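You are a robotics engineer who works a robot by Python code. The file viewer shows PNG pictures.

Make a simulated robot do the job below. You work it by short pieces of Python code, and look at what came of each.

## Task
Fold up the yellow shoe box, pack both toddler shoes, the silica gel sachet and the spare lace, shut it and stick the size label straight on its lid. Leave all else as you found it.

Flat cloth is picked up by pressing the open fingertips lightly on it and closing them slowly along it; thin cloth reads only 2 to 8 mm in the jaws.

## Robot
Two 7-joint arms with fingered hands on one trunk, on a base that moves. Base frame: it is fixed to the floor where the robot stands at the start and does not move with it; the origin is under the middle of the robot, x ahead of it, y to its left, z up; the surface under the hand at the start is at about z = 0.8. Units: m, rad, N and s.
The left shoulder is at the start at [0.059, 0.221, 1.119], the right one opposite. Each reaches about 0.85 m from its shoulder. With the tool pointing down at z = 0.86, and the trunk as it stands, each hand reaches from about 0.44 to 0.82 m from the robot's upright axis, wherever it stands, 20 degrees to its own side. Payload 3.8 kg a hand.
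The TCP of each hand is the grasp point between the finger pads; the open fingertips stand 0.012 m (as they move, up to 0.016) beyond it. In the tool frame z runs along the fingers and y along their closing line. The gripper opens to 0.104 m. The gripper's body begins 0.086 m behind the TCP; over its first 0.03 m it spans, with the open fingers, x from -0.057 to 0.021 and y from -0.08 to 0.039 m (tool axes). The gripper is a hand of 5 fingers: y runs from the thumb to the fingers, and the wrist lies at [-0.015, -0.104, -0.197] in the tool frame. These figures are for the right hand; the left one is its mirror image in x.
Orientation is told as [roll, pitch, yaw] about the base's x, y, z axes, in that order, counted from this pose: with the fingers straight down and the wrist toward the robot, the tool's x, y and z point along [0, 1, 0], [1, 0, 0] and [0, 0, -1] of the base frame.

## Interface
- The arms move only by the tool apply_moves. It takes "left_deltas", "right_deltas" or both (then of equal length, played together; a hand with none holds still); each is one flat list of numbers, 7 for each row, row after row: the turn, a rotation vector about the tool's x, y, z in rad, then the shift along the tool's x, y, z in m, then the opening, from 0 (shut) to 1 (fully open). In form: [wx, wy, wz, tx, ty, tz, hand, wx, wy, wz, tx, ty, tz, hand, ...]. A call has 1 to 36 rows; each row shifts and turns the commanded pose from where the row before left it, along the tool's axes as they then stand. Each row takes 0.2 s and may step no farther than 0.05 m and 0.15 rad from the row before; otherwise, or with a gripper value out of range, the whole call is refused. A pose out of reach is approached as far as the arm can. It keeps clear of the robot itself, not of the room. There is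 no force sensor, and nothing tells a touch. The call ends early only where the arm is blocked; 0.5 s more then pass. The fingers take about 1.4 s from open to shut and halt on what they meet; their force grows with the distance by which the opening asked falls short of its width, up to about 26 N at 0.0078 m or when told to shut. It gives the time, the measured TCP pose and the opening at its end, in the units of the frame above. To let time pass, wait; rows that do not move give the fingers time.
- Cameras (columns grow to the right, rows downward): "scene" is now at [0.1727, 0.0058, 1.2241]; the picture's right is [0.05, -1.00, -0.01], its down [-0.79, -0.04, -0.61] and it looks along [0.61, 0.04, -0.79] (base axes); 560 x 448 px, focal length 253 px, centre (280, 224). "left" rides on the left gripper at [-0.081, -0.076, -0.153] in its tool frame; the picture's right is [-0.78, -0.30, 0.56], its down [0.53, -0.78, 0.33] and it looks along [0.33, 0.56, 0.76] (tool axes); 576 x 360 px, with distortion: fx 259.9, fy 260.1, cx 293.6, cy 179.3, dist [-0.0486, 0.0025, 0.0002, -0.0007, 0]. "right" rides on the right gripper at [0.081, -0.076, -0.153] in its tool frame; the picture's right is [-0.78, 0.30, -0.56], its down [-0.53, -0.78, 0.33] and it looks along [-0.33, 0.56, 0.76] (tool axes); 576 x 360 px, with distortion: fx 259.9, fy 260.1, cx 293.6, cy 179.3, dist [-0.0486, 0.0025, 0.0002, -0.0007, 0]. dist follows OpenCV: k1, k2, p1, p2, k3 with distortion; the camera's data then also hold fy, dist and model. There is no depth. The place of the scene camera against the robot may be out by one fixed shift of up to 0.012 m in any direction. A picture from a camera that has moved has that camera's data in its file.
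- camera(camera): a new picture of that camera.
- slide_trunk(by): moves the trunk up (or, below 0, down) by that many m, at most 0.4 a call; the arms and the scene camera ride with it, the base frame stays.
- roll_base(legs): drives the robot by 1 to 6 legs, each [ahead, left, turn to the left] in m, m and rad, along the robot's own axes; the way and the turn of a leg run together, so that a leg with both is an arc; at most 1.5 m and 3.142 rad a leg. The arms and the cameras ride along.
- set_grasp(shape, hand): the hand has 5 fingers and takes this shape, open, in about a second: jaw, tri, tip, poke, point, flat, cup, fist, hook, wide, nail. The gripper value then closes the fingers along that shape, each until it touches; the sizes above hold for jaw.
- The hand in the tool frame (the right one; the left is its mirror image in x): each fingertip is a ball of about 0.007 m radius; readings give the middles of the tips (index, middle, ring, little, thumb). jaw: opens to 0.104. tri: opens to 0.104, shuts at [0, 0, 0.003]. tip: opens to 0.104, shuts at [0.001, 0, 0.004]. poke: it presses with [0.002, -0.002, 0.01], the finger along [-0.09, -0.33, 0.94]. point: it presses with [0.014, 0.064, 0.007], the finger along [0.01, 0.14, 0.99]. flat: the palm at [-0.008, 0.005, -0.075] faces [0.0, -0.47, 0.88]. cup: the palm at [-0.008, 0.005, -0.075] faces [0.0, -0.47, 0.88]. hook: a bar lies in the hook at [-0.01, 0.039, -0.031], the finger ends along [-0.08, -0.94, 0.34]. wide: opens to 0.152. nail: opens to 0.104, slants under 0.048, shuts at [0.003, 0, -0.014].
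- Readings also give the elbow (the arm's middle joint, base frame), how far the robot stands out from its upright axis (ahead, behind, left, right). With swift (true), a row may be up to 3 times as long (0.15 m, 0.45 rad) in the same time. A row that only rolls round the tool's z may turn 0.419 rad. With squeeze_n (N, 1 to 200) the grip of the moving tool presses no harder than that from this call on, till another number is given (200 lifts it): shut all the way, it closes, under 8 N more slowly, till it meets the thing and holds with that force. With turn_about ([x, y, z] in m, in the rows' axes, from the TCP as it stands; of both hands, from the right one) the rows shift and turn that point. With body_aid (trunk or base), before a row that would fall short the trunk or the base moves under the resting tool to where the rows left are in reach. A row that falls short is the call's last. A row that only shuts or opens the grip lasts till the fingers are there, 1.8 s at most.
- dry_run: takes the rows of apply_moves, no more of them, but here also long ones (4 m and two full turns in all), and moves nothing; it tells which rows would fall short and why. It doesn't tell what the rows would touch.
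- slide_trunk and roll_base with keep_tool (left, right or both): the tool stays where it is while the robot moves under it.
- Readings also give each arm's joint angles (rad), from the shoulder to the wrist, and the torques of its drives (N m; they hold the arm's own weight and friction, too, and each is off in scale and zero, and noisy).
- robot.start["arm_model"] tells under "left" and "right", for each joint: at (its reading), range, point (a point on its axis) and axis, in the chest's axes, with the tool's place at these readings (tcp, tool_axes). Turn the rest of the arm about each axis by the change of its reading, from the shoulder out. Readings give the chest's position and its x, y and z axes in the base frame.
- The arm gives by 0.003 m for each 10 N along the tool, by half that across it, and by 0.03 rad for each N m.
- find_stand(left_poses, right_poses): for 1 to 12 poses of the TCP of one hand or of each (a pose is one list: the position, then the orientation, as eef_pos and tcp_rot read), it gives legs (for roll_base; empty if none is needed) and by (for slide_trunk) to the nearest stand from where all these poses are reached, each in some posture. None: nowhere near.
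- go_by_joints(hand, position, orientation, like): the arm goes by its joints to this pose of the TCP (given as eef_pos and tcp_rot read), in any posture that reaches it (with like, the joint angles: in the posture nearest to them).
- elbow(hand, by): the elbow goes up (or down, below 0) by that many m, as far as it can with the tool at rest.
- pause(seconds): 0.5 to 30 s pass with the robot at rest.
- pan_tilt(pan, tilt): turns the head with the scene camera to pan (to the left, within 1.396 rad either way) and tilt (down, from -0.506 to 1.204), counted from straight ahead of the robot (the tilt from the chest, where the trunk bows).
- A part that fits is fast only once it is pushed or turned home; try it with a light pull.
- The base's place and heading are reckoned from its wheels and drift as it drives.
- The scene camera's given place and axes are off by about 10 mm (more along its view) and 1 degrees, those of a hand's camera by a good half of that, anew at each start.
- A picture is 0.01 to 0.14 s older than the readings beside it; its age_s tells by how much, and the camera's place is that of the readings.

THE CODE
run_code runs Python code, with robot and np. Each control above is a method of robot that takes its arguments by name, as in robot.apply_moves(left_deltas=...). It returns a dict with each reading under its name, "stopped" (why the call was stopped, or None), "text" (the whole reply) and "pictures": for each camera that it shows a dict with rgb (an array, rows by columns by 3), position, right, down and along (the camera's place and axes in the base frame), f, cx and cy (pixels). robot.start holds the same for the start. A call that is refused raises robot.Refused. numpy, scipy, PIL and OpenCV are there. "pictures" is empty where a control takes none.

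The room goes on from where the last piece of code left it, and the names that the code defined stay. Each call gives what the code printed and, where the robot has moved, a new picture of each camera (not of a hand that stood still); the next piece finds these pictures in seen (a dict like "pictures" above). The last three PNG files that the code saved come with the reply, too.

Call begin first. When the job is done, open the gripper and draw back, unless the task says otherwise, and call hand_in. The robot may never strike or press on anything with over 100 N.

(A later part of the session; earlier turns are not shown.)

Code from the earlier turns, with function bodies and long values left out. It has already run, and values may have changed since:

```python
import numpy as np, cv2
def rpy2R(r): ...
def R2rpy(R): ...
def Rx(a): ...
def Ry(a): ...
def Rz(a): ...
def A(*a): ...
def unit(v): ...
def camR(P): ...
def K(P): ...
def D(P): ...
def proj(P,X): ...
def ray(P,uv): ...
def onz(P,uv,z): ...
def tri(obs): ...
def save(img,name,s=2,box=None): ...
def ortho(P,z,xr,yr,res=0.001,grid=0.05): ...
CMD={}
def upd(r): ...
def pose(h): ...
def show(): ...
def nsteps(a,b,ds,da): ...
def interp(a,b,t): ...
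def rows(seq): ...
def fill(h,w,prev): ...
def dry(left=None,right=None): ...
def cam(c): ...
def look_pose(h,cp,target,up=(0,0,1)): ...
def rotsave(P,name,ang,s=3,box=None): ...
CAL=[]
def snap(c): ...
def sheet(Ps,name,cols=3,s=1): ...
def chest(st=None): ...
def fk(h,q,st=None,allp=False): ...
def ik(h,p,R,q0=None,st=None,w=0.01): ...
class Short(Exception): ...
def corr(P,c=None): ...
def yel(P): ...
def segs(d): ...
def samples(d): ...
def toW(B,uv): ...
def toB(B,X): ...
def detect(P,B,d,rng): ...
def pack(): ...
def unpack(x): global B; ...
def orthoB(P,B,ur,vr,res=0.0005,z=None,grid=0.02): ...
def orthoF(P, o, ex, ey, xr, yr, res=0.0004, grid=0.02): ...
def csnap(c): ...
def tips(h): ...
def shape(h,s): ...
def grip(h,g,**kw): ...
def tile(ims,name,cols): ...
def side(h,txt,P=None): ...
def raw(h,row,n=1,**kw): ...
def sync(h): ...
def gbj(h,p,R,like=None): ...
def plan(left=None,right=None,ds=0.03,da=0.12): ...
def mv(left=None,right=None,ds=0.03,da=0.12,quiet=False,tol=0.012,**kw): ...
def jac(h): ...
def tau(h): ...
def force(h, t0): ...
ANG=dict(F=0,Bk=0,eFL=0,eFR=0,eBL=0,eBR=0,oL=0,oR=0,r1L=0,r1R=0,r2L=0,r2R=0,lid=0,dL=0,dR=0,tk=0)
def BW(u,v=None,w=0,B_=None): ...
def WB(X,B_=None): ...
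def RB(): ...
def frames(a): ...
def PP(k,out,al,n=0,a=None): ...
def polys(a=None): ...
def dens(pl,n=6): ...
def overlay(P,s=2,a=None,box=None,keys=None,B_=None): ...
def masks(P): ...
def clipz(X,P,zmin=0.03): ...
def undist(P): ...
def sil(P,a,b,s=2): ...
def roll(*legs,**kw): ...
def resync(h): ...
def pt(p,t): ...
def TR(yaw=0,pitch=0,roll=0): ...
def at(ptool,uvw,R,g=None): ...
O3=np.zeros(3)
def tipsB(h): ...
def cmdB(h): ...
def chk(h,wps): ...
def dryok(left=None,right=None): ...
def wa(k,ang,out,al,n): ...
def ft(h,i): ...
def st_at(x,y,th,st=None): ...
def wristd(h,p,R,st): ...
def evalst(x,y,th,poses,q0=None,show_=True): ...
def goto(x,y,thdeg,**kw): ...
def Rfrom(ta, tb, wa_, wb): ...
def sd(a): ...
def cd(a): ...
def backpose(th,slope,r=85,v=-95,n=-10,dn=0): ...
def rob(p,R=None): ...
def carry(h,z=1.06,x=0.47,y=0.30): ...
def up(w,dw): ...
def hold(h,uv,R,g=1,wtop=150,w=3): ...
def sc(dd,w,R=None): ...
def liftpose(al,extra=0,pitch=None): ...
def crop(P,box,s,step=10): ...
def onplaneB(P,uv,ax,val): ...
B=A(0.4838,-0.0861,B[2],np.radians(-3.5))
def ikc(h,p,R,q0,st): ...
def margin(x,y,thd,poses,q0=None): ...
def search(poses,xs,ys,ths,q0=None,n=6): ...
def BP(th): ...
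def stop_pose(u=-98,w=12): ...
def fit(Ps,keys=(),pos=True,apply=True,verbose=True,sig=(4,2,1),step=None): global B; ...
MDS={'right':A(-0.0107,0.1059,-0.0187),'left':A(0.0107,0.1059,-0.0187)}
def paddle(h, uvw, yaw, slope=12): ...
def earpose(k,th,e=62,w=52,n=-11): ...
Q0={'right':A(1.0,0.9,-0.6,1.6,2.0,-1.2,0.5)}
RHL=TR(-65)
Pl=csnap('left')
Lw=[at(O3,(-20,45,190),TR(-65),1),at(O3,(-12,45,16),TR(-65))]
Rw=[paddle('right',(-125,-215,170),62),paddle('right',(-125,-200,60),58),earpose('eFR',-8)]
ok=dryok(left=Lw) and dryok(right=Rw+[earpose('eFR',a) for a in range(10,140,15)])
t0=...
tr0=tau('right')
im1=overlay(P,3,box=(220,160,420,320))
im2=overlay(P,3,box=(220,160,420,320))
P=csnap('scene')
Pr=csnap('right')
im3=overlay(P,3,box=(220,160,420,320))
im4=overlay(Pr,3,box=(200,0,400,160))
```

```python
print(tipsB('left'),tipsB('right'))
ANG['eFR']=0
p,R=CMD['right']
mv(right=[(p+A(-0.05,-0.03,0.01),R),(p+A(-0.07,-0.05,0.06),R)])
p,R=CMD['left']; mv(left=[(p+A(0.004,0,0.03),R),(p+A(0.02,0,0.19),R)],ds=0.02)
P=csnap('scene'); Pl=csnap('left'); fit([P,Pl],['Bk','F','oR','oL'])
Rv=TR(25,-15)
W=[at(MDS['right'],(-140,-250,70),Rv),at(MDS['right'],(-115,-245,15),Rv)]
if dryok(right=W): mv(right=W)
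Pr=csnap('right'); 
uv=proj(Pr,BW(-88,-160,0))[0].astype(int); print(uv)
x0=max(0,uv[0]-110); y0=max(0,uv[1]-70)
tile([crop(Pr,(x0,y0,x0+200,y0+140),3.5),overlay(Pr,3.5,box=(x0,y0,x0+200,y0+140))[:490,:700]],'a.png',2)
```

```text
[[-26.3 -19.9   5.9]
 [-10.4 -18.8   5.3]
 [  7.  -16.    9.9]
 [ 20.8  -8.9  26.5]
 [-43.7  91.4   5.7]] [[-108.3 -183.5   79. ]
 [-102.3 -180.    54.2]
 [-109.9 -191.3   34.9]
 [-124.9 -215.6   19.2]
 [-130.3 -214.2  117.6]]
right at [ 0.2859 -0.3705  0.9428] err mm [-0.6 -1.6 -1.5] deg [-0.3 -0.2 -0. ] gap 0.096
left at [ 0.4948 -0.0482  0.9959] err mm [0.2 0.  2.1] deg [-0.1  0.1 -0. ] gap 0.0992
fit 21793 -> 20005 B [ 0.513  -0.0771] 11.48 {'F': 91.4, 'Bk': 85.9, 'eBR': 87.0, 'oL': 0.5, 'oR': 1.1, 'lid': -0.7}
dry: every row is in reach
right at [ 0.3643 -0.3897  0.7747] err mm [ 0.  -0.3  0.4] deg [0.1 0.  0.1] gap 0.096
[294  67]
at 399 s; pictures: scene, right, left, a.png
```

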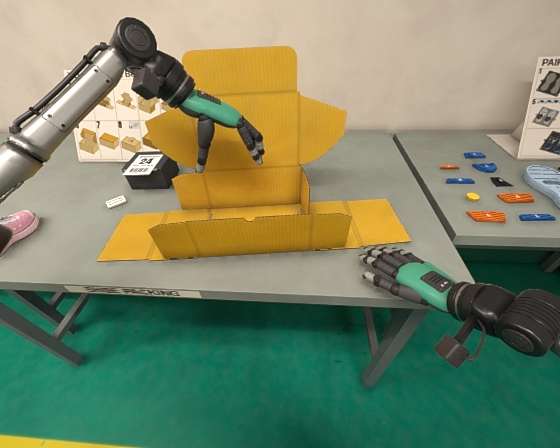

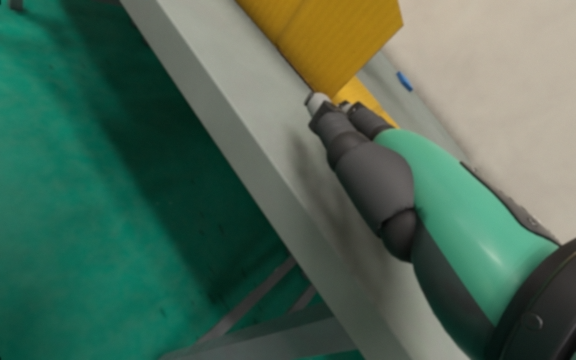

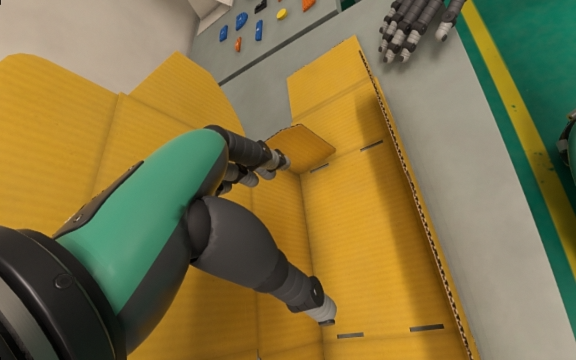

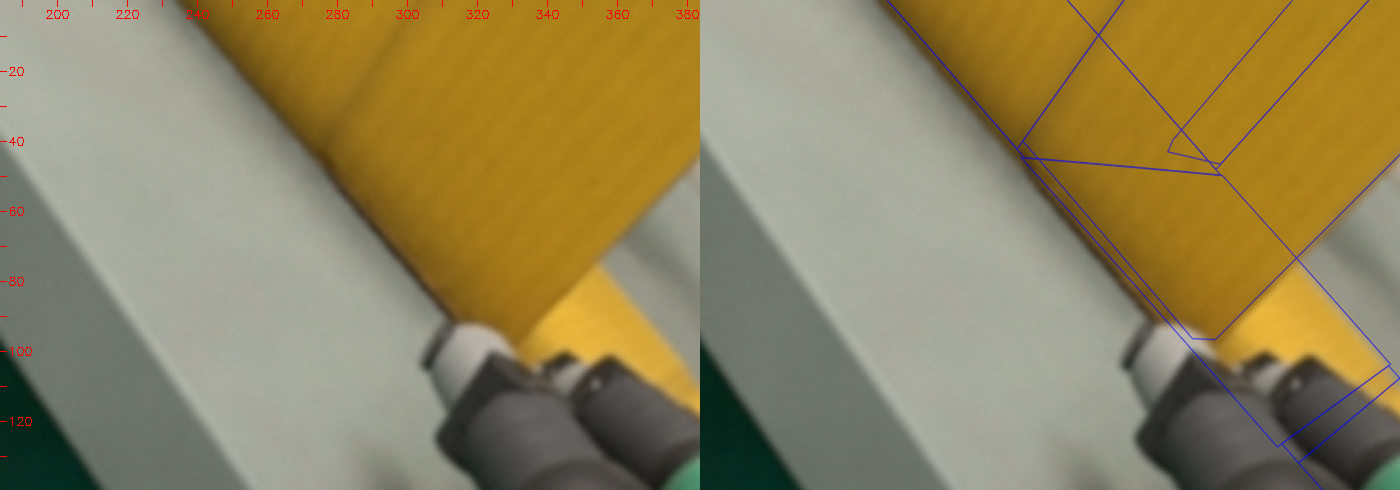

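```python
ANG.update(oL=0,oR=0)
THB={'left':A(-0.0009,-0.0593,0.0018),'right':A(-0.0005,-0.0599,0.002)}
def thumbpose(h,k,th,e=68,w=46,n=-12,yaw=0):
    a=dict(ANG); a[k]=th; a['F']=90; a['Bk']=90
    return at(THB[h],PP(k,e,w,n,a),TR(yaw),1)
poses={'left':[thumbpose('left','eFR',a) for a in(-8,55)],'right':[at(O3,(25,-300,5),TR(85))]}
res=search(poses,[-0.06,0.0,0.05],[-0.42,-0.35,-0.28],[0,12,25],None,4)
```

```text
(0.47, 0.0, -0.42, 25, {'left': 0.47, 'right': 0.72})
(0.39, -0.06, -0.42, 25, {'left': 0.39, 'right': 0.55})
(0.39, 0.0, -0.42, 12, {'left': 0.39, 'right': 0.59})
(0.39, 0.0, -0.35, 25, {'left': 0.39, 'right': 0.71})
at 399 s; pictures: none, as the robot has not moved
```

```python
mv(right=[at(MDS['right'],(-115,-260,120),Rv),at(MDS['right'],(0,-300,170),TR(50))],left=[at(O3,(-70,-20,190),TR(-40))])
shape('right','jaw')
goto(-0.02,-0.38,22,keep_tool='both'); resync('left'); resync('right'); pt(-0.05,0.62)
P=csnap('scene'); fit([P],['Bk','lid'])
Lw=[at(THB['left'],(-115,-195,150),TR(0)),thumbpose('left','eFR',-8)]
Rw=[at(O3,(25,-300,100),TR(85),1),at(O3,(25,-300,10),TR(85))]
if dryok(left=Lw+[thumbpose('left','eFR',55)]) and dryok(right=Rw):
    t0=hold('right',(25,-300),TR(85),wtop=100,w=1)
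    mv(left=Lw,ds=0.02); print(tipsB('left'))
```

```text
left at [ 0.4493 -0.1141  0.9959] err mm [ 1.  -3.5  1.1] deg [-0.  -0.2 -0.1] gap 0.0992
right at [ 0.5129 -0.4629  0.9561] err mm [ 0.2 -3.9  0. ] deg [0.1 0.1 0. ] gap 0.096
base [-0.0188, -0.3809, 0.399] None
left gbj at [ 0.4439 -0.1017  0.9954] q [ 1.4   0.71 -0.93  1.81  1.33 -1.38  0.08] None
right gbj at [ 0.5174 -0.4486  0.9573] q [ 0.76  1.42 -0.42  2.1   1.61 -1.14 -0.1 ] None
fit 8642 -> 6969 B [ 0.5096 -0.0693] 12.02 {'F': 91.4, 'Bk': 90.7, 'eBR': 87.0, 'lid': -8.5}
dry: every row is in reach
dry: every row is in reach
hold [[26.5, -242.4, 5.3], [43.1, -243.9, 4.9], [59.9, -243.7, 8.2], [21.4, -360.8, 4.3]] [ -0.3   0.2 -10.4]
left at [ 0.5038 -0.265   0.8537] err mm [ 1.7 -0.1  1.1] deg [-0.1 -0.1  0.1] gap 0.0992
[[  10.2 -195.5   46. ]
 [  13.  -179.3   45.5]
 [  13.4 -162.1   49.6]
 [   9.7 -146.8   66.1]
 [-106.2 -191.2   48.5]]
at 416 s; pictures: scene, right, left
```

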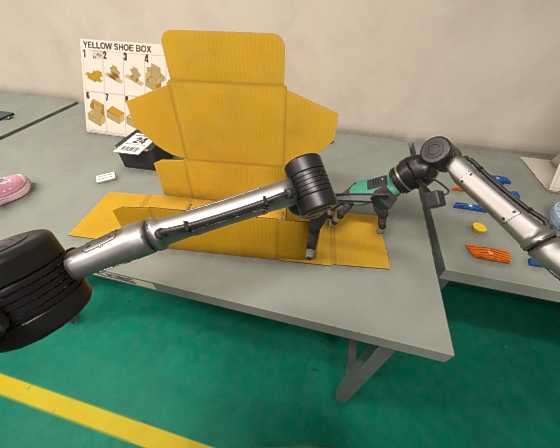

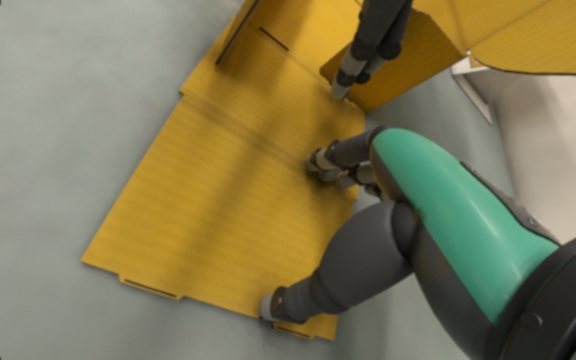

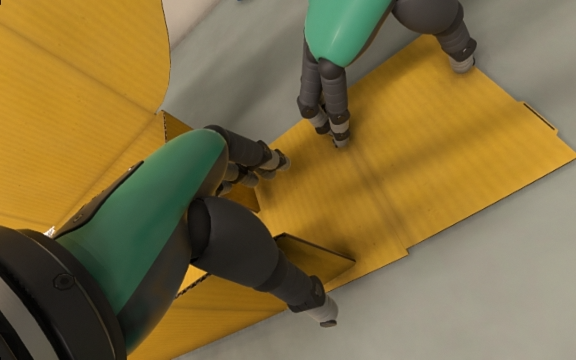

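```python
Pl=csnap('left'); Pr=csnap('right')
def earang(P,uv,k,w=3):
    X=onplaneB(P,uv,2,w); s=1 if k[-1]=='L' else -1; f=-1 if k[1]=='F' else 1
    du=-(X[0]-f*86)*f; dv=s*X[1]-125
    return round(float(np.degrees(np.arctan2(du,dv))),1),round(float(np.hypot(du,dv)),1)
print(earang(Pl,(355,262),'eFR'),earang(Pr,(217,64),'eFR'))
tl0=tau('left'); ims=[]
for a in(0,8,16,24):
    mv(left=[thumbpose('left','eFR',a,e=68)],ds=0.005,quiet=True); F=force('left',tl0); print(a,np.round(F,1),tipsB('left')[4])
    Pl=csnap('left'); ims.append(crop(Pl,(200,170,420,340),2))
    if np.linalg.norm(F)>7: break
tile(ims,'a.png',4)
```

```text
(5.5, 82.6) (6.7, 80.8)
0 [-0.3  0.   0.6] [ -97.  -193.6   47.2]
8 [-0.5  0.6  0.6] [ -88.  -193.6   48. ]
16 [-0.8  1.   0.8] [ -74.2 -194.    49.1]
24 [0.7 1.4 0.8] [ -69.1 -192.2   47.8]
at 422 s; pictures: scene, left, a.png
```

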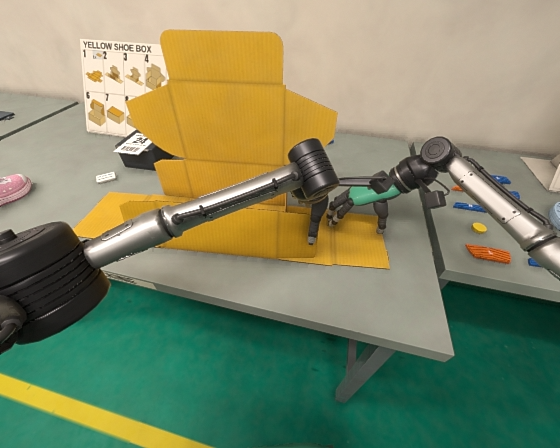

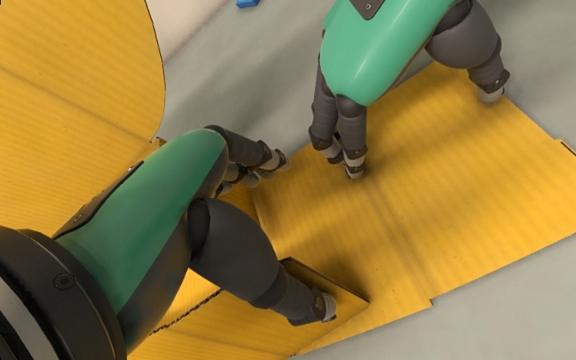

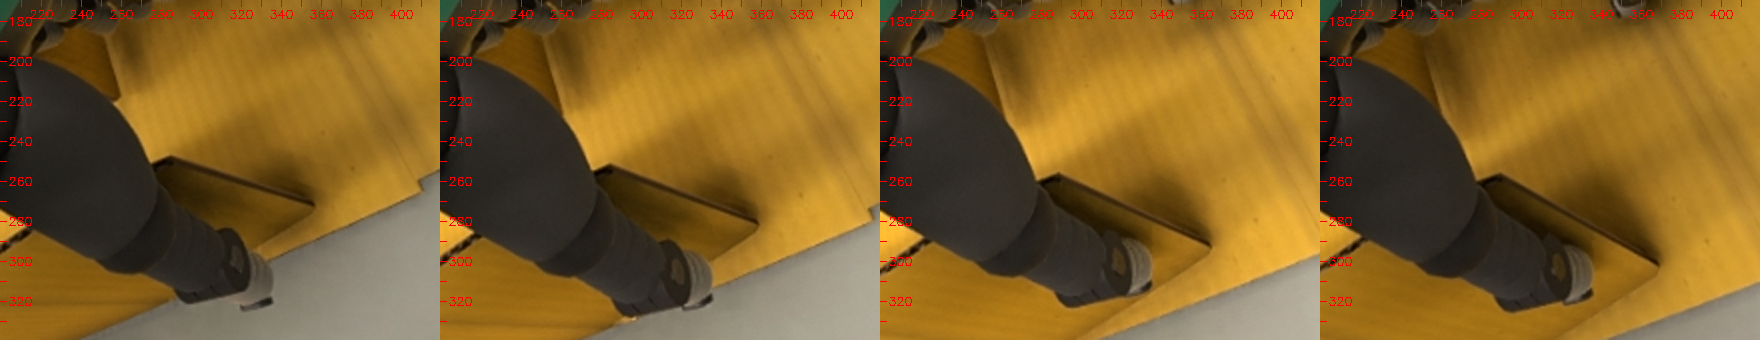

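```python
print(earang(Pl,(368,302),'eFR'))
def thumbpose2(h,k,th,e=66,w=38,n=-12,yaw=0,pitch=-30):
    a=dict(ANG); a[k]=th; a['F']=90; a['Bk']=90
    return at(THB[h],PP(k,e,w,n,a),TR(yaw,pitch),1)
W=[thumbpose2('left','eFR',a,yaw=min(25,max(0,a-25)*0.7)) for a in(20,30,40,50,60,68)]
if dryok(left=W):
    ims=[]
    for a,w_ in zip((20,30,40,50,60,68),W):
        mv(left=[w_],ds=0.006,da=0.07,quiet=True); 
        if a==20: tl0=tau('left')
        F=force('left',tl0); print(a,np.round(F,1),tipsB('left')[4],np.round(force('right',t0),1))
        ANG['eFR']=a; Pl=csnap('left'); ims.append(overlay(Pl,1.5,box=(200,150,480,360)))
        if np.linalg.norm(F)>8: break
    tile(ims,'a.png',3)
```

```text
(9.6, 80.3)
dry: every row is in reach
20 [0. 0. 0.] [ -72.7 -190.1   41.3] [ -0.4   0.  -10.9]
30 [ 6.   0.  -2.5] [ -65.4 -190.4   41.4] [ -0.2   0.5 -11.1]
40 [ 2.2  2.  -1.4] [ -56.6 -185.3   41.4] [-2.8 -2.3 -9.9]
50 [ 5.3 -0.3 -1.7] [ -44.6 -174.1   40.2] [-0.6 -1.1 -9.2]
60 [ 4.3  0.9 -0.3] [ -35.8 -170.4   40.4] [-1.9 -2.5 -9.8]
68 [4.4 3.7 0.2] [ -33.3 -167.2   41.6] [-3.3 -4.  -9.1]
at 432 s; pictures: scene, left, a.png
```

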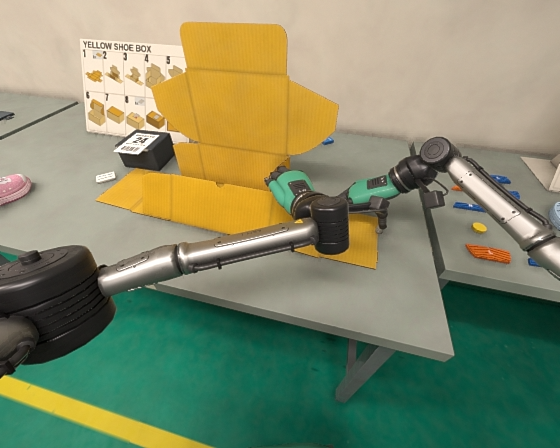

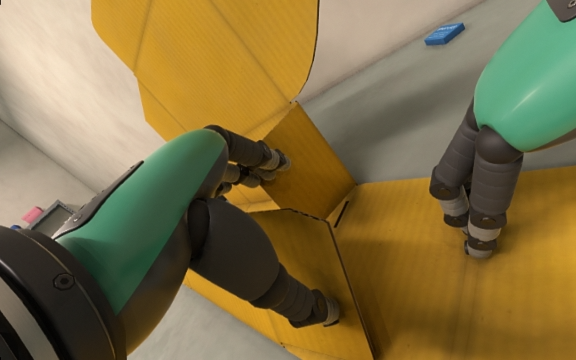

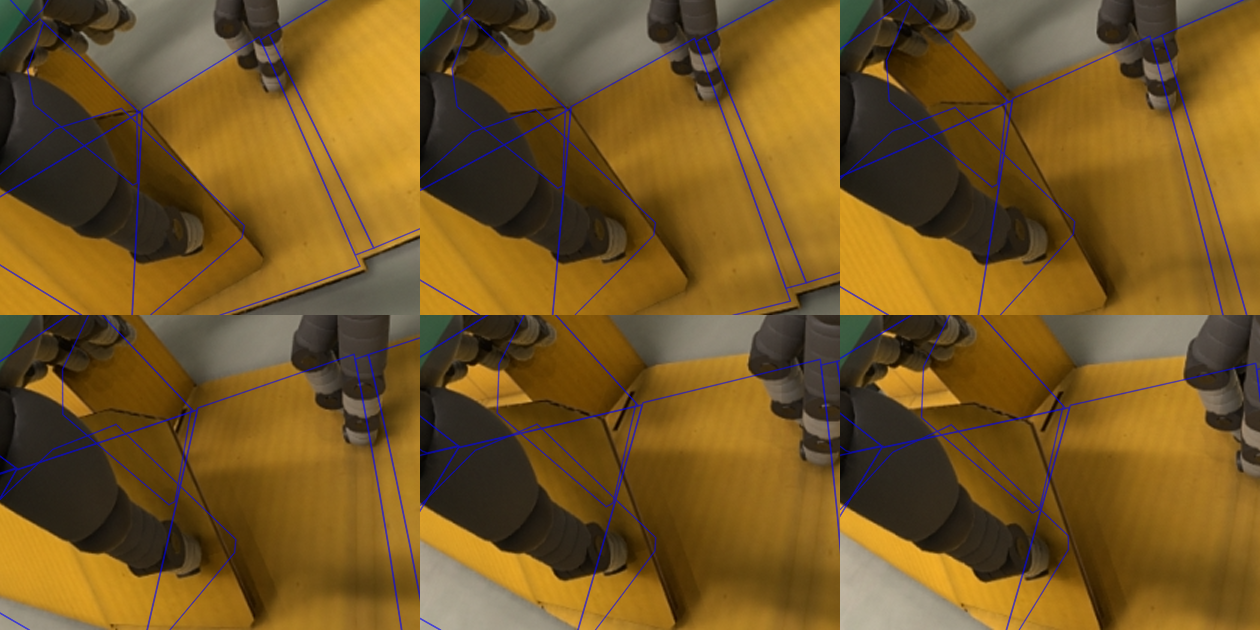

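```python
mv(left=[thumbpose2('left','eFR',50,yaw=15),thumbpose2('left','eFR',25,yaw=0),at(THB['left'],(-100,-190,42),TR(0,-25)),at(THB['left'],(-105,-190,170),TR(0,-15))],ds=0.015)
mv(right=[at(O3,(25,-300,40),TR(85)),at(O3,(0,-320,150),TR(70))],left=[at(O3,(-130,-20,220),TR(-30))])
ANG['eFR']=0; ANG['lid']=-1; ANG['Bk']=86
P=csnap('scene'); fit([P],['Bk'],sig=(8,4,2)); fit([P],['Bk','F','lid']); save(overlay(P,2,box=(60,0,520,380)),'a.png',1)
```

```text
left at [ 0.5001 -0.2622  0.9936] err mm [-1.7  2.1  1.7] deg [-0.1 -0.1 -0. ] gap 0.1027
left at [ 0.3859 -0.1147  1.0285] err mm [-0.7  1.3  3.7] deg [-0.1 -0.   0.2] gap 0.1027
right at [ 0.5773 -0.3822  0.9553] err mm [1.1 0.1 0.5] deg [0.  0.1 0. ] gap 0.0991
fit 16980 -> 6747 B [ 0.5646 -0.0453] 1.88 {'F': 91.4, 'Bk': 81.3, 'eBR': 87.0, 'lid': -1.0}
fit 6747 -> 6558 B [ 0.5649 -0.0461] 1.67 {'F': 91.4, 'Bk': 70.8, 'eBR': 87.0, 'lid': 16.4}
at 440 s; pictures: scene, right, left, a.png
```

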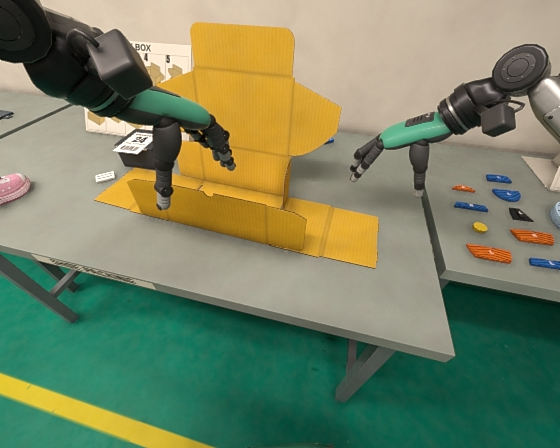

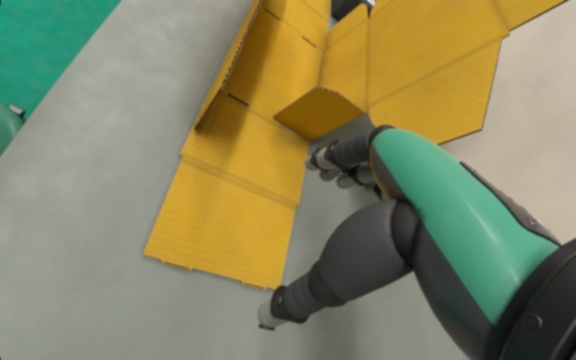

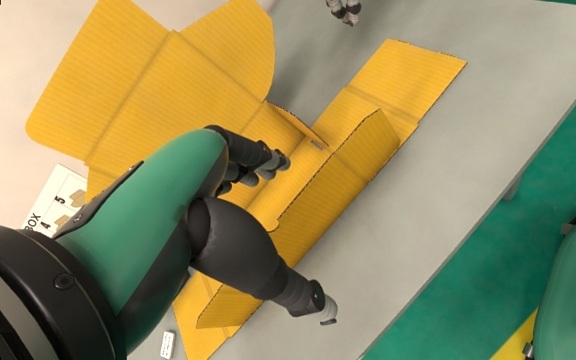

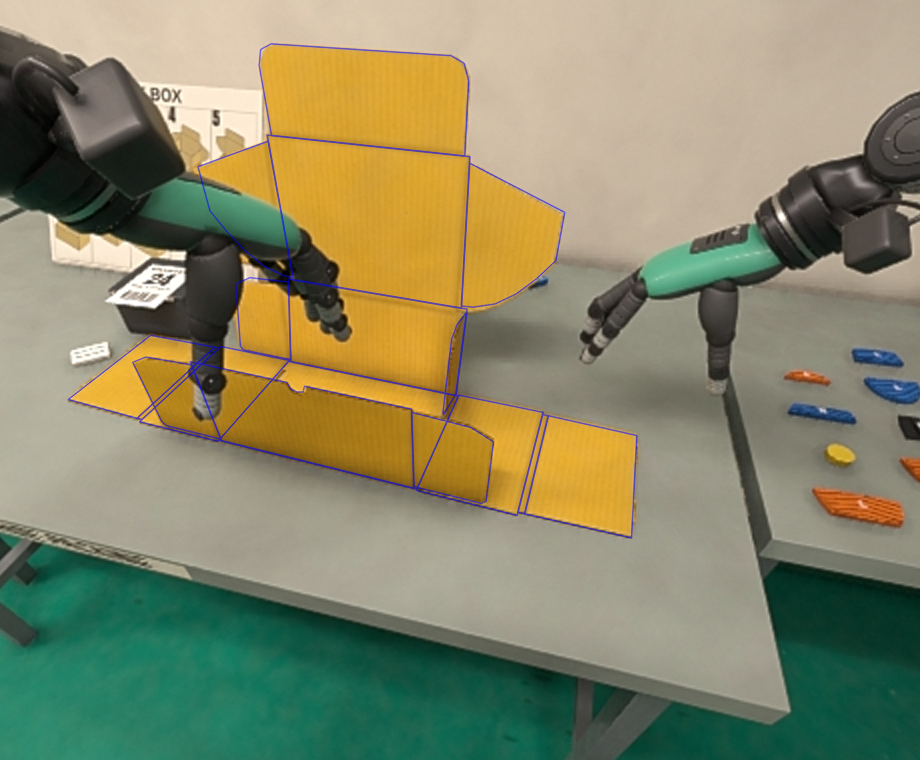

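```python
mv(left=[at(O3,(-120,130,200),TR(-20))])
pt(0.1,0.62); P=csnap('scene'); Pl=csnap('left'); Pr=csnap('right')
ANG['Bk']=80; ANG['lid']=2; fit([P,Pl,Pr],['Bk','F','lid'])
tile([ortho(corr(CAL[0]),0.802,(0.45,0.9),(0.1,0.55),res=0.0008),ortho(Pl,0.802,(0.45,0.9),(0.1,0.55),res=0.0008)],'a.png',2)
```

```text
left at [0.441  0.0819 1.0081] err mm [-0.1  1.5  3.3] deg [-0.3 -0.3 -0.1] gap 0.1027
fit 11934 -> 11354 B [ 0.5638 -0.0468] 2.03 {'F': 91.4, 'Bk': 83.3, 'eBR': 87.0, 'lid': -3.6}
at 443 s; pictures: scene, left, a.png
```

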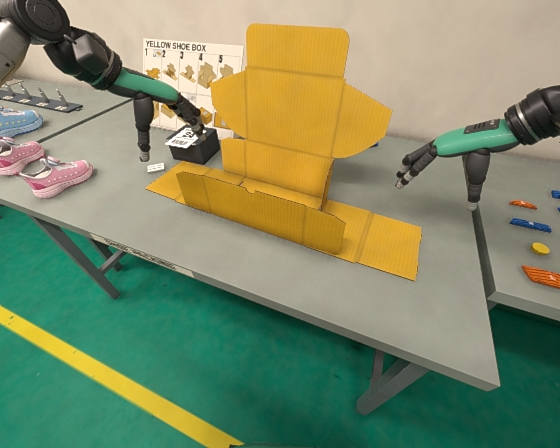

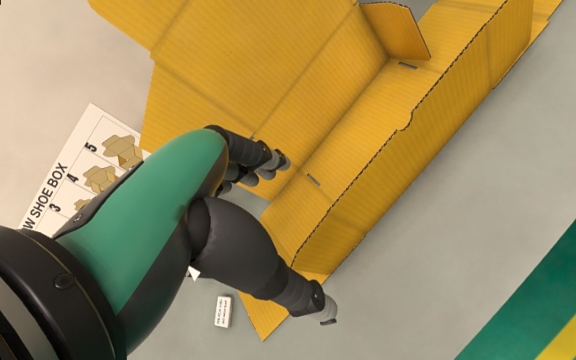

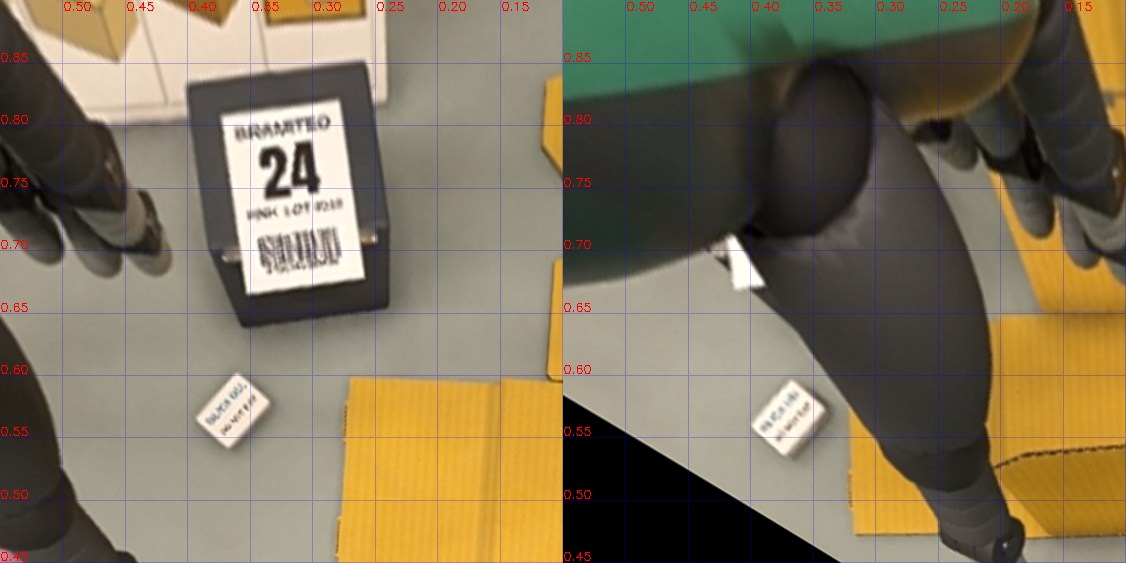

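```python
im1=ortho(corr(CAL[4]),0.802,(0.45,0.9),(0.1,0.55),res=0.0008)
Rg=TR(-65)
t0=hold('left',(-12,20),Rg,wtop=200,w=1)
p,R=CMD['left']
mv(left=[(p+A(-0.09,-0.04,0),Rz(1)@R)],ds=0.01)
B[0]-=0.09;B[1]-=0.04
P=csnap('scene'); fit([P],[])
im2=ortho(P,0.802,(0.45,0.9),(0.1,0.55),res=0.0008); tile([im1,im2],'a.png',2); print(tipsB('left'))
```

```text
hold [[6.6, -33.6, 6.3], [20.7, -28.4, 6.8], [37.5, -22.9, 10.6], [-37.7, 74.7, 6.4]] [  2.8  -1.7 -12.1]
left at [ 0.4638 -0.0686  0.8122] err mm [ 2.7 -1.4  6.4] deg [-0.8 -1.   0.1] gap 0.097
fit 16320 -> 7250 B [ 0.5127 -0.0641] 1.98 {'F': 91.4, 'Bk': 83.3, 'eBR': 87.0, 'lid': -3.6}
[[-28.9 -56.1   5.6]
 [-13.4 -50.1   4.8]
 [  1.9 -44.8   9.8]
 [ 14.3 -34.2  27. ]
 [-76.5  50.3   4.2]]
at 450 s; pictures: scene, left, a.png
```

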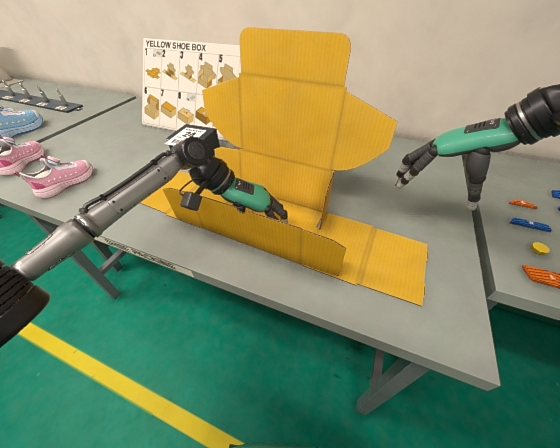

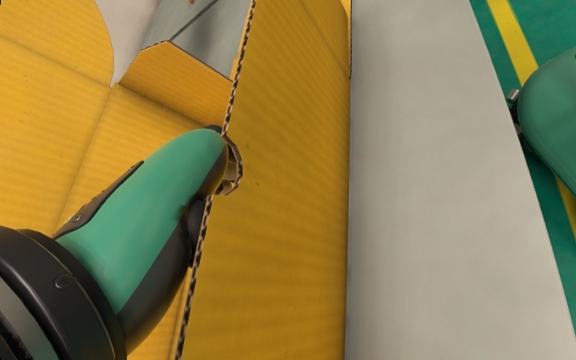

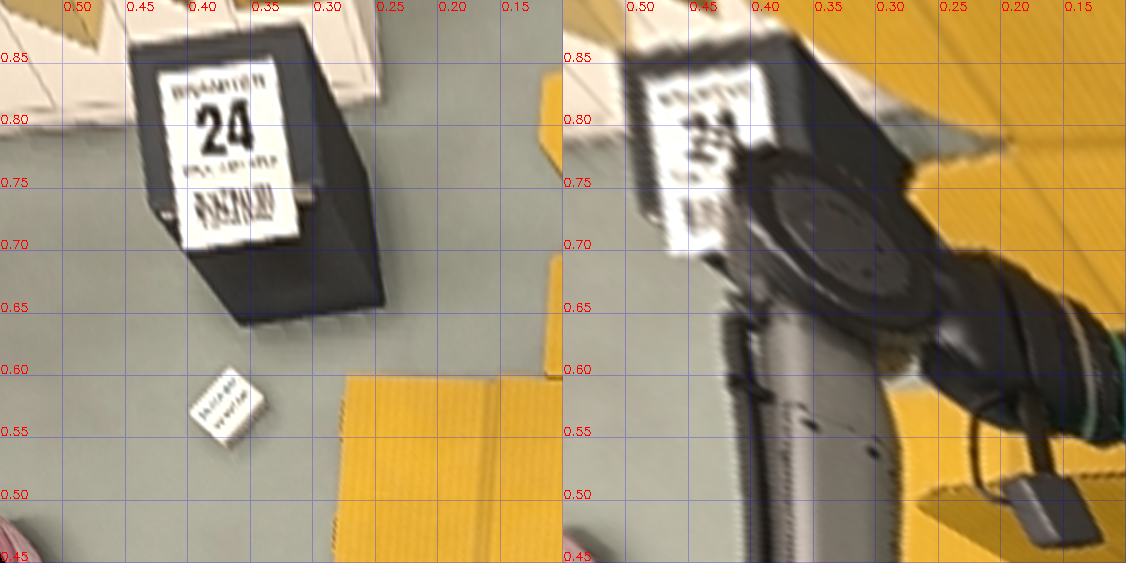

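```python
p,R=CMD['left']
mv(left=[(p+A(0.015,0,0.015),R),(p+A(0.035,0,0.05),R),(p+A(0.03,0,0.2),R)],ds=0.02)
shape('right','flat')
P=csnap('scene'); Pl=csnap('left'); fit([P,Pl],['Bk'])
def pinchF(v,w=88,u=-87.5,g=None): return at(O3,(u,v,w),TR(0,0),g)
poses={'right':[earpose('eFR',a,e=70) for a in(-10,60,110)],'left':[pinchF(-92)]}
res=search(poses,[-0.2,-0.14,-0.08,-0.02],[-0.36,-0.28,-0.2,-0.12],[-15,0,15,30],Q0,6)
```

```text
left at [ 0.4908 -0.0672  1.0078] err mm [-0.3  0.   2. ] deg [-0.1  0.  -0.1] gap 0.1021
fit 22750 -> 22658 B [ 0.5117 -0.0653] 2.25 {'F': 91.4, 'Bk': 83.3, 'eBR': 87.0, 'lid': -3.6}
(0.41, -0.14, -0.36, 15, {'right': 0.41, 'left': 0.57})
(0.4, -0.14, -0.2, 15, {'right': 0.4, 'left': 0.5})
(0.39, -0.14, -0.28, 15, {'right': 0.39, 'left': 0.54})
(0.38, -0.08, -0.2, 0, {'right': 0.4, 'left': 0.38})
(0.38, -0.08, -0.12, 0, {'right': 0.38, 'left': 0.38})
(0.37, -0.08, -0.28, 0, {'right': 0.37, 'left': 0.39})
at 456 s; pictures: scene, right, left
```

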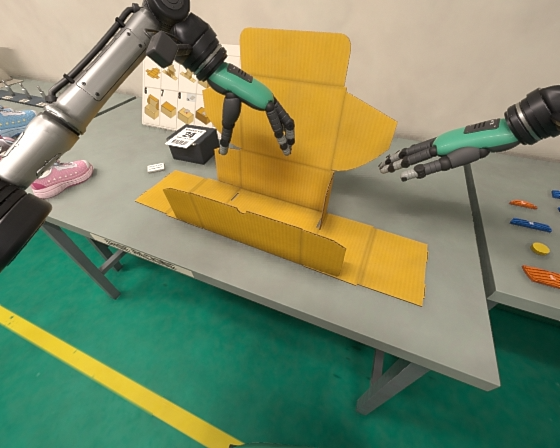

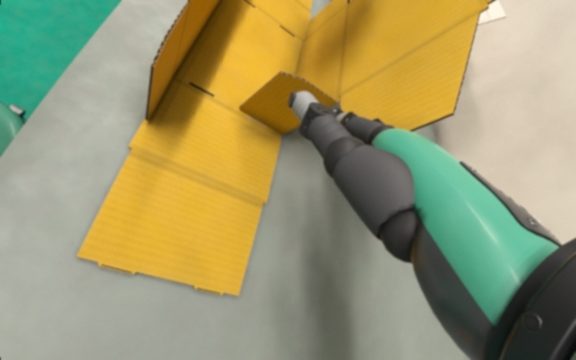

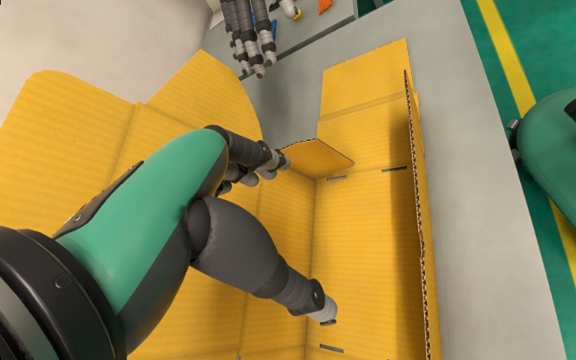

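```python
mv(right=[at(MDS['right'],(-60,-260,180),TR(60,-10))],left=[at(O3,(-70,0,200),TR(-30))])
goto(-0.12,-0.26,10,keep_tool='both'); resync('left'); resync('right'); pt(0.1,0.58)
P=csnap('scene'); Pl=csnap('left'); fit([P,Pl],['Bk'])
Lw=[pinchF(-92,170,-90,0.5),pinchF(-92,88,-90)]
Rw=[paddle('right',(-130,-230,170),62),paddle('right',(-130,-205,60),58),earpose('eFR',-10,e=70)]
if dryok(left=Lw) and dryok(right=Rw+[earpose('eFR',a,e=70) for a in range(10,130,15)]):
    mv(right=Rw[:1]); mv(left=Lw,right=Rw[1:],ds=0.02)
    grip('left',0,squeeze_n=200); t0=tau('left')
    for w in(85,82,80):
        mv(left=[pinchF(-92,w,-90)],quiet=True); F=force('left',t0); print(w,np.round(F,1),tipsB('left')[[0,4]].tolist())
        if F[2]<-13: break
P=csnap('scene'); save(overlay(P,2,box=(100,60,500,380)),'a.png',1)
```

```text
left at [ 0.4423 -0.0676  1.0048] err mm [0.5 0.4 0. ] deg [ 0.1 -0.2 -0. ] gap 0.1021
right at [ 0.418  -0.4097  0.948 ] err mm [12.5  2.2  0. ] deg [-0.6  0.2  1.7] gap 0.0
TEXT:  | stopped: None
left [ 0.4423 -0.0676  1.0048] [  0.2  -0.2 -27.8] gap 0.1021 jaw q [ 1.37  0.74 -0.85  1.77  1.37 -1.41 -0.01] elb [0.08 0.1  1.05]
right [ 0.418  -0.4097  0.948 ] [-0.1 -9.4 63.9] gap 0.0 flat q [ 0.6   1.9  -0.47  2.51  1.62 -0.52  0.14] elb [ 0.23 -0.82  1.2 ]
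t 458.0 stopped None base [-0.0188, -0.3808, 0.399] trunk [-0.199, 0.257]
Traceback (most recent call last):
  File "code67", line 2, in <module>
    mv(right=[at(MDS['right'],(-60,-260,180),TR(60,-10))],left=[at(O3,(-70,0,200),TR(-30))])
    ~~^^^^^^^^^^^^^^^^^^^^^^^^^^^^^^^^^^^^^^^^^^^^^^^^^^^^^^^^^^^^^^^^^^^^^^^^^^^^^^^^^^^^^^
Short
at 458 s; pictures: scene, right, left
```

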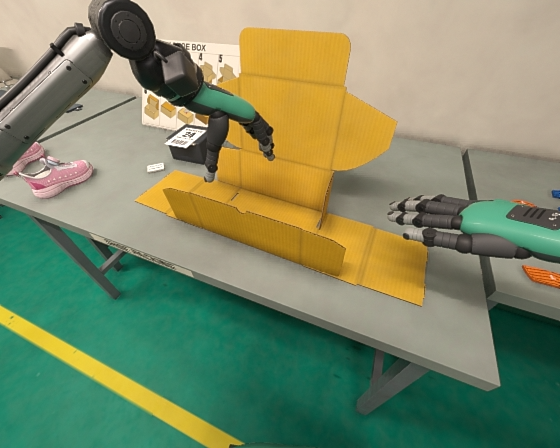

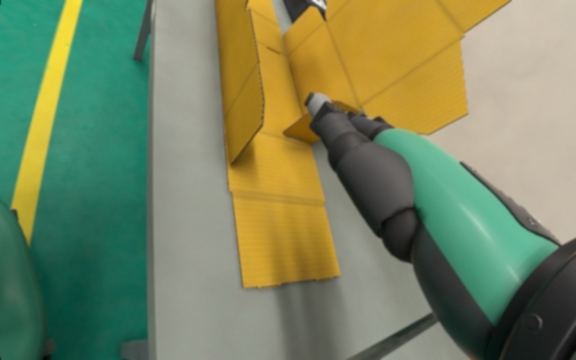

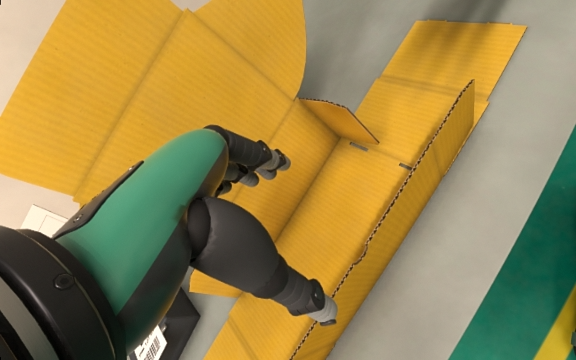

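```python
goto(-0.12,-0.26,10,keep_tool='both'); resync('left'); resync('right'); pt(0.1,0.58)
P=csnap('scene'); Pl=csnap('left'); fit([P,Pl],['Bk'])
Lw=[pinchF(-92,170,-90,0.5),pinchF(-92,88,-90)]
Rw=[paddle('right',(-130,-230,170),62),paddle('right',(-130,-205,60),58),earpose('eFR',-10,e=70)]
if dryok(left=Lw) and dryok(right=Rw+[earpose('eFR',a,e=70) for a in range(10,130,15)]):
    mv(right=Rw); mv(left=Lw,ds=0.02)
    grip('left',0,squeeze_n=200); t0=tau('left')
    for w in(85,82,80):
        mv(left=[pinchF(-92,w,-90)],quiet=True); F=force('left',t0); print(w,np.round(F,1),tipsB('left')[[0,4]].tolist())
        if F[2]<-13: break
P=csnap('scene'); save(overlay(P,2,box=(100,60,500,380)),'a.png',1)
```

```text
base [-0.1211, -0.2582, 0.17] None
left gbj at [ 0.4427 -0.0707  1.0038] q [ 1.41  0.61 -0.89  1.64  1.18 -1.43  0.18] None
right gbj at [ 0.4167 -0.4147  0.9488] q [ 0.73  1.2  -0.38  1.94  1.68 -1.13 -0.46] None
fit 21344 -> 17307 B [ 0.5148 -0.0725] 1.56 {'F': 91.4, 'Bk': 82.8, 'eBR': 87.0, 'lid': -3.6}
dry: every row is in reach
dry: every row is in reach
right at [ 0.3041 -0.2747  0.8808] err mm [-2.   0.  -0.5] deg [-0.  -0.2  0.2] gap 0.0957
left at [ 0.4272 -0.1675  0.893 ] err mm [-0.2 -0.6  0.2] deg [-0.2 -0.  -0.1] gap 0.052
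85 [-4.3  3.  -1.7] [[-86.4, -99.1, 82.9], [-98.1, -95.0, 84.4]]
82 [-2.6  2.1 -5.7] [[-86.4, -99.0, 82.8], [-98.1, -94.9, 84.2]]
80 [ -0.7   1.2 -10.9] [[-85.4, -99.4, 82.6], [-97.9, -94.8, 83.9]]
at 476 s; pictures: scene, right, left, a.png
```

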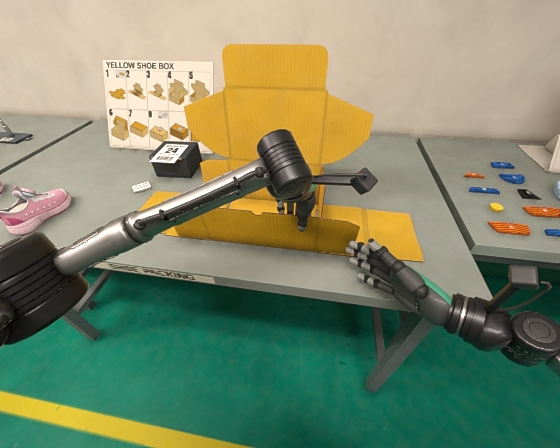

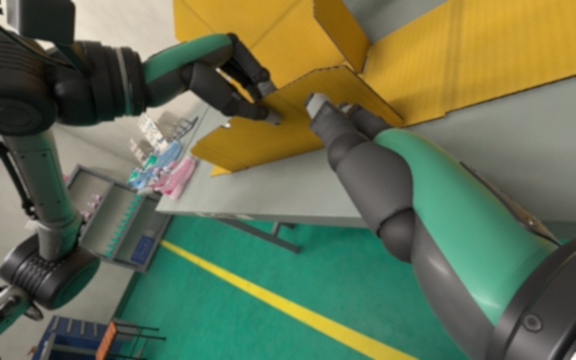

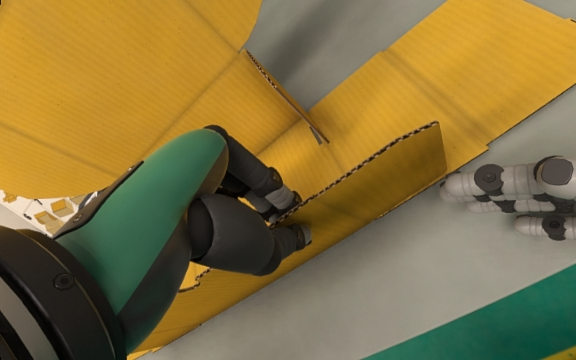

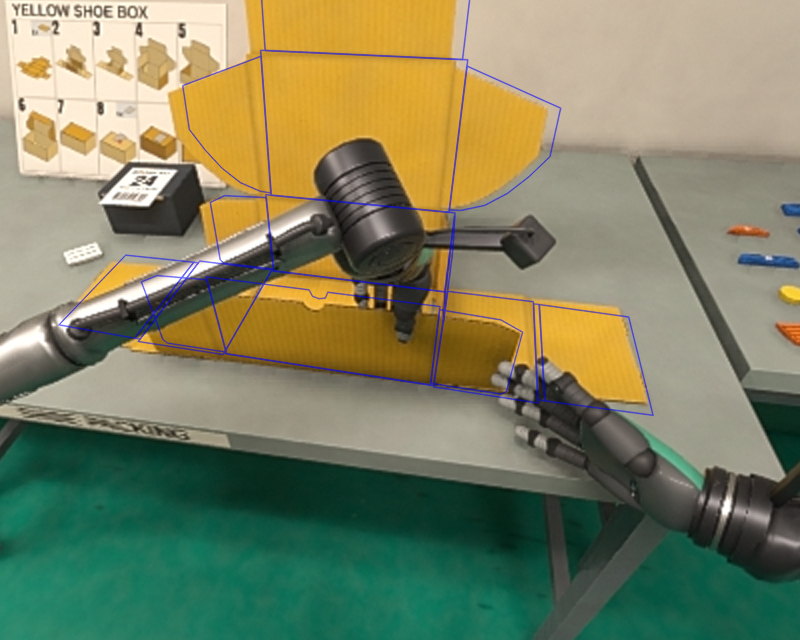

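```python
Pl=csnap('left'); ANG['F']=88; fit([P,Pl],['Bk'])
mv(right=[earpose('eFR',-6,e=70)],quiet=True); tr0=tau('right'); ims=[]
for a in(2,8,14,20,27,35):
    mv(right=[earpose('eFR',a,e=70)],ds=0.005,quiet=True); F=force('right',tr0); print(a,np.round(F,1),tipsB('right')[1],np.round(force('left',t0),1))
    ANG['eFR']=a; Pl=csnap('left'); ims.append(overlay(Pl,1.5,box=(240,40,520,250)))
    if np.linalg.norm(F)>11: break
tile(ims,'a.png',3)
```

```text
fit 20448 -> 12317 B [ 0.5101 -0.0693] 4.65 {'F': 88.0, 'Bk': 83.5, 'eBR': 87.0, 'lid': -3.6}
2 [-0.5 -1.6  1.2] [ -94.7 -195.3   51.8] [ -1.8   1.3 -10.8]
8 [ 0.8 -0.5  1.5] [ -88.5 -197.6   49.9] [ -1.8   1.5 -10.6]
14 [3.2 0.5 1.8] [ -80.5 -196.9   52.8] [ -1.6   1.2 -10.6]
20 [2.7 0.4 2.6] [ -72.2 -196.5   50.7] [ -2.9   1.9 -10. ]
27 [ 2.7 -0.1  2.8] [ -64.2 -192.5   50.8] [ -2.    1.  -10.3]
35 [3.3 0.7 3.3] [ -53.5 -188.9   52.9] [ -1.8   1.1 -10.9]
at 483 s; pictures: scene, right, a.png
```

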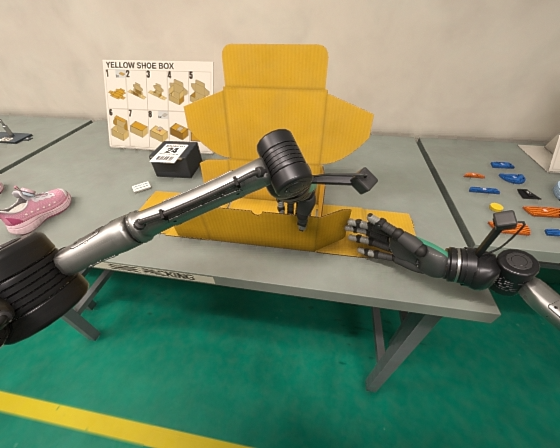

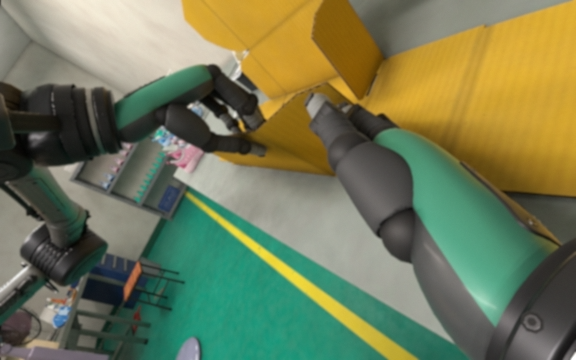

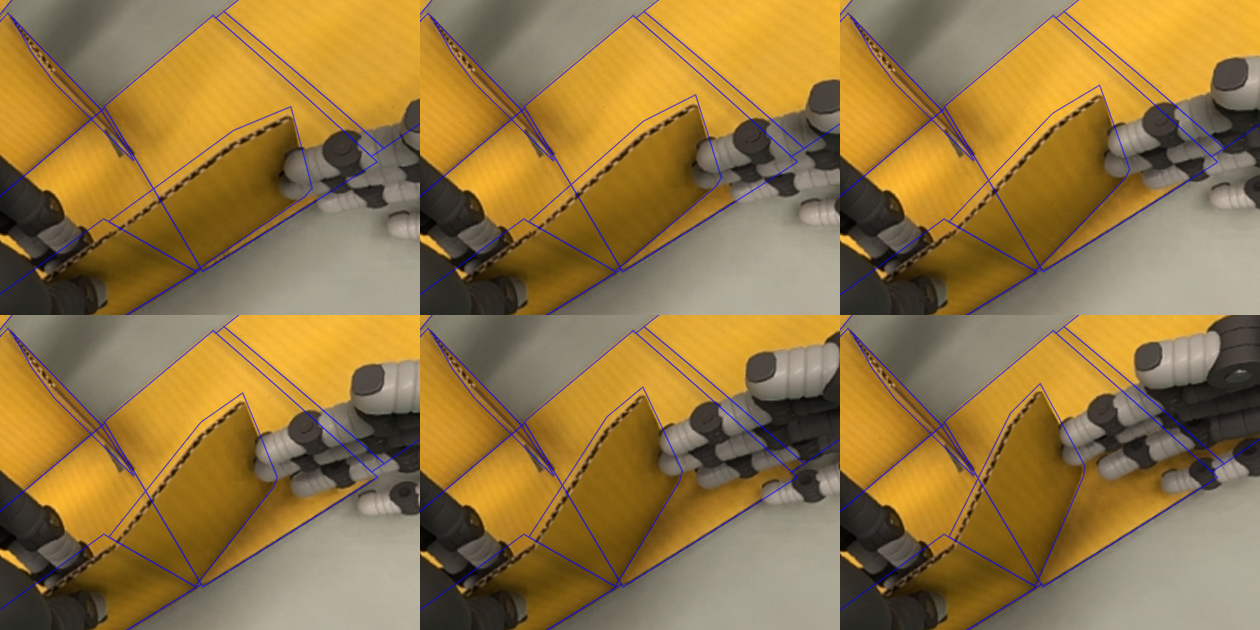

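```python
mv(right=[earpose('eFR',a,e=e) for a,e in((50,68),(65,66),(80,64),(92,62),(105,62))],ds=0.008,da=0.06); print(np.round(force('right',tr0),1))
ANG['eFR']=105; im1=overlay(csnap('left'),1.5,box=(200,40,520,280))
mv(right=[earpose('eFR',a) for a in(90,75,60,50)],ds=0.01)
mv(left=[pinchF(-92,87,-90)],quiet=True); grip('left',0.3); mv(left=[pinchF(-58,88,-90)],quiet=True); grip('left',0)
t0=tau('left'); mv(left=[pinchF(-58,80,-90)],ds=0.004); print(np.round(force('left',t0),1))
ANG['eFR']=65; P=csnap('scene'); Pl=csnap('left'); fit([P,Pl],['Bk']); im2=overlay(Pl,1.5,box=(200,40,520,280))
mv(right=[earpose('eFR',a) for a in(60,75,90,105,115,125,133)],ds=0.007,da=0.05); print(np.round(force('right',tr0),1))
ANG['eFR']=133; im3=overlay(csnap('left'),1.5,box=(200,40,520,280))
mv(right=[earpose('eFR',a) for a in(120,105,90,75)]+[paddle('right',(-30,-180,55),80)],ds=0.01)
ANG['eFR']=88; im4=overlay(csnap('left'),1.5,box=(200,40,520,280))
tile([im1,im2,im3,im4],'a.png',2)
```

```text
right at [ 0.4187 -0.2594  0.8811] err mm [ 2.  -0.6 -0.2] deg [ 0.1 -0.4 -0.2] gap 0.0957
[6.4 9.2 8.2]
right at [ 0.3799 -0.2803  0.8809] err mm [ 0.3  0.7 -0.4] deg [ 0.1 -0.  -0. ] gap 0.0957
left at [ 0.4236 -0.1348  0.8919] err mm [-1.5 -0.4  7.1] deg [-0.  -0.5 -0.1] gap 0.0
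[-1.7  1.  -8.6]
fit 21631 -> 15192 B [ 0.5035 -0.0691] 7.63 {'F': 88.0, 'Bk': 83.8, 'eFR': 65.0, 'eBR': 87.0, 'lid': -3.6}
right at [ 0.4225 -0.251   0.8816] err mm [ 0.1 -1.3  0.3] deg [-0.1  0.  -1. ] gap 0.0957
[ 1.4  8.2 13.7]
right at [ 0.4115 -0.3118  0.8833] err mm [-0.   0.2 -1. ] deg [-0.1 -0.1 -0.8] gap 0.0957
at 499 s; pictures: scene, right, left, a.png
```

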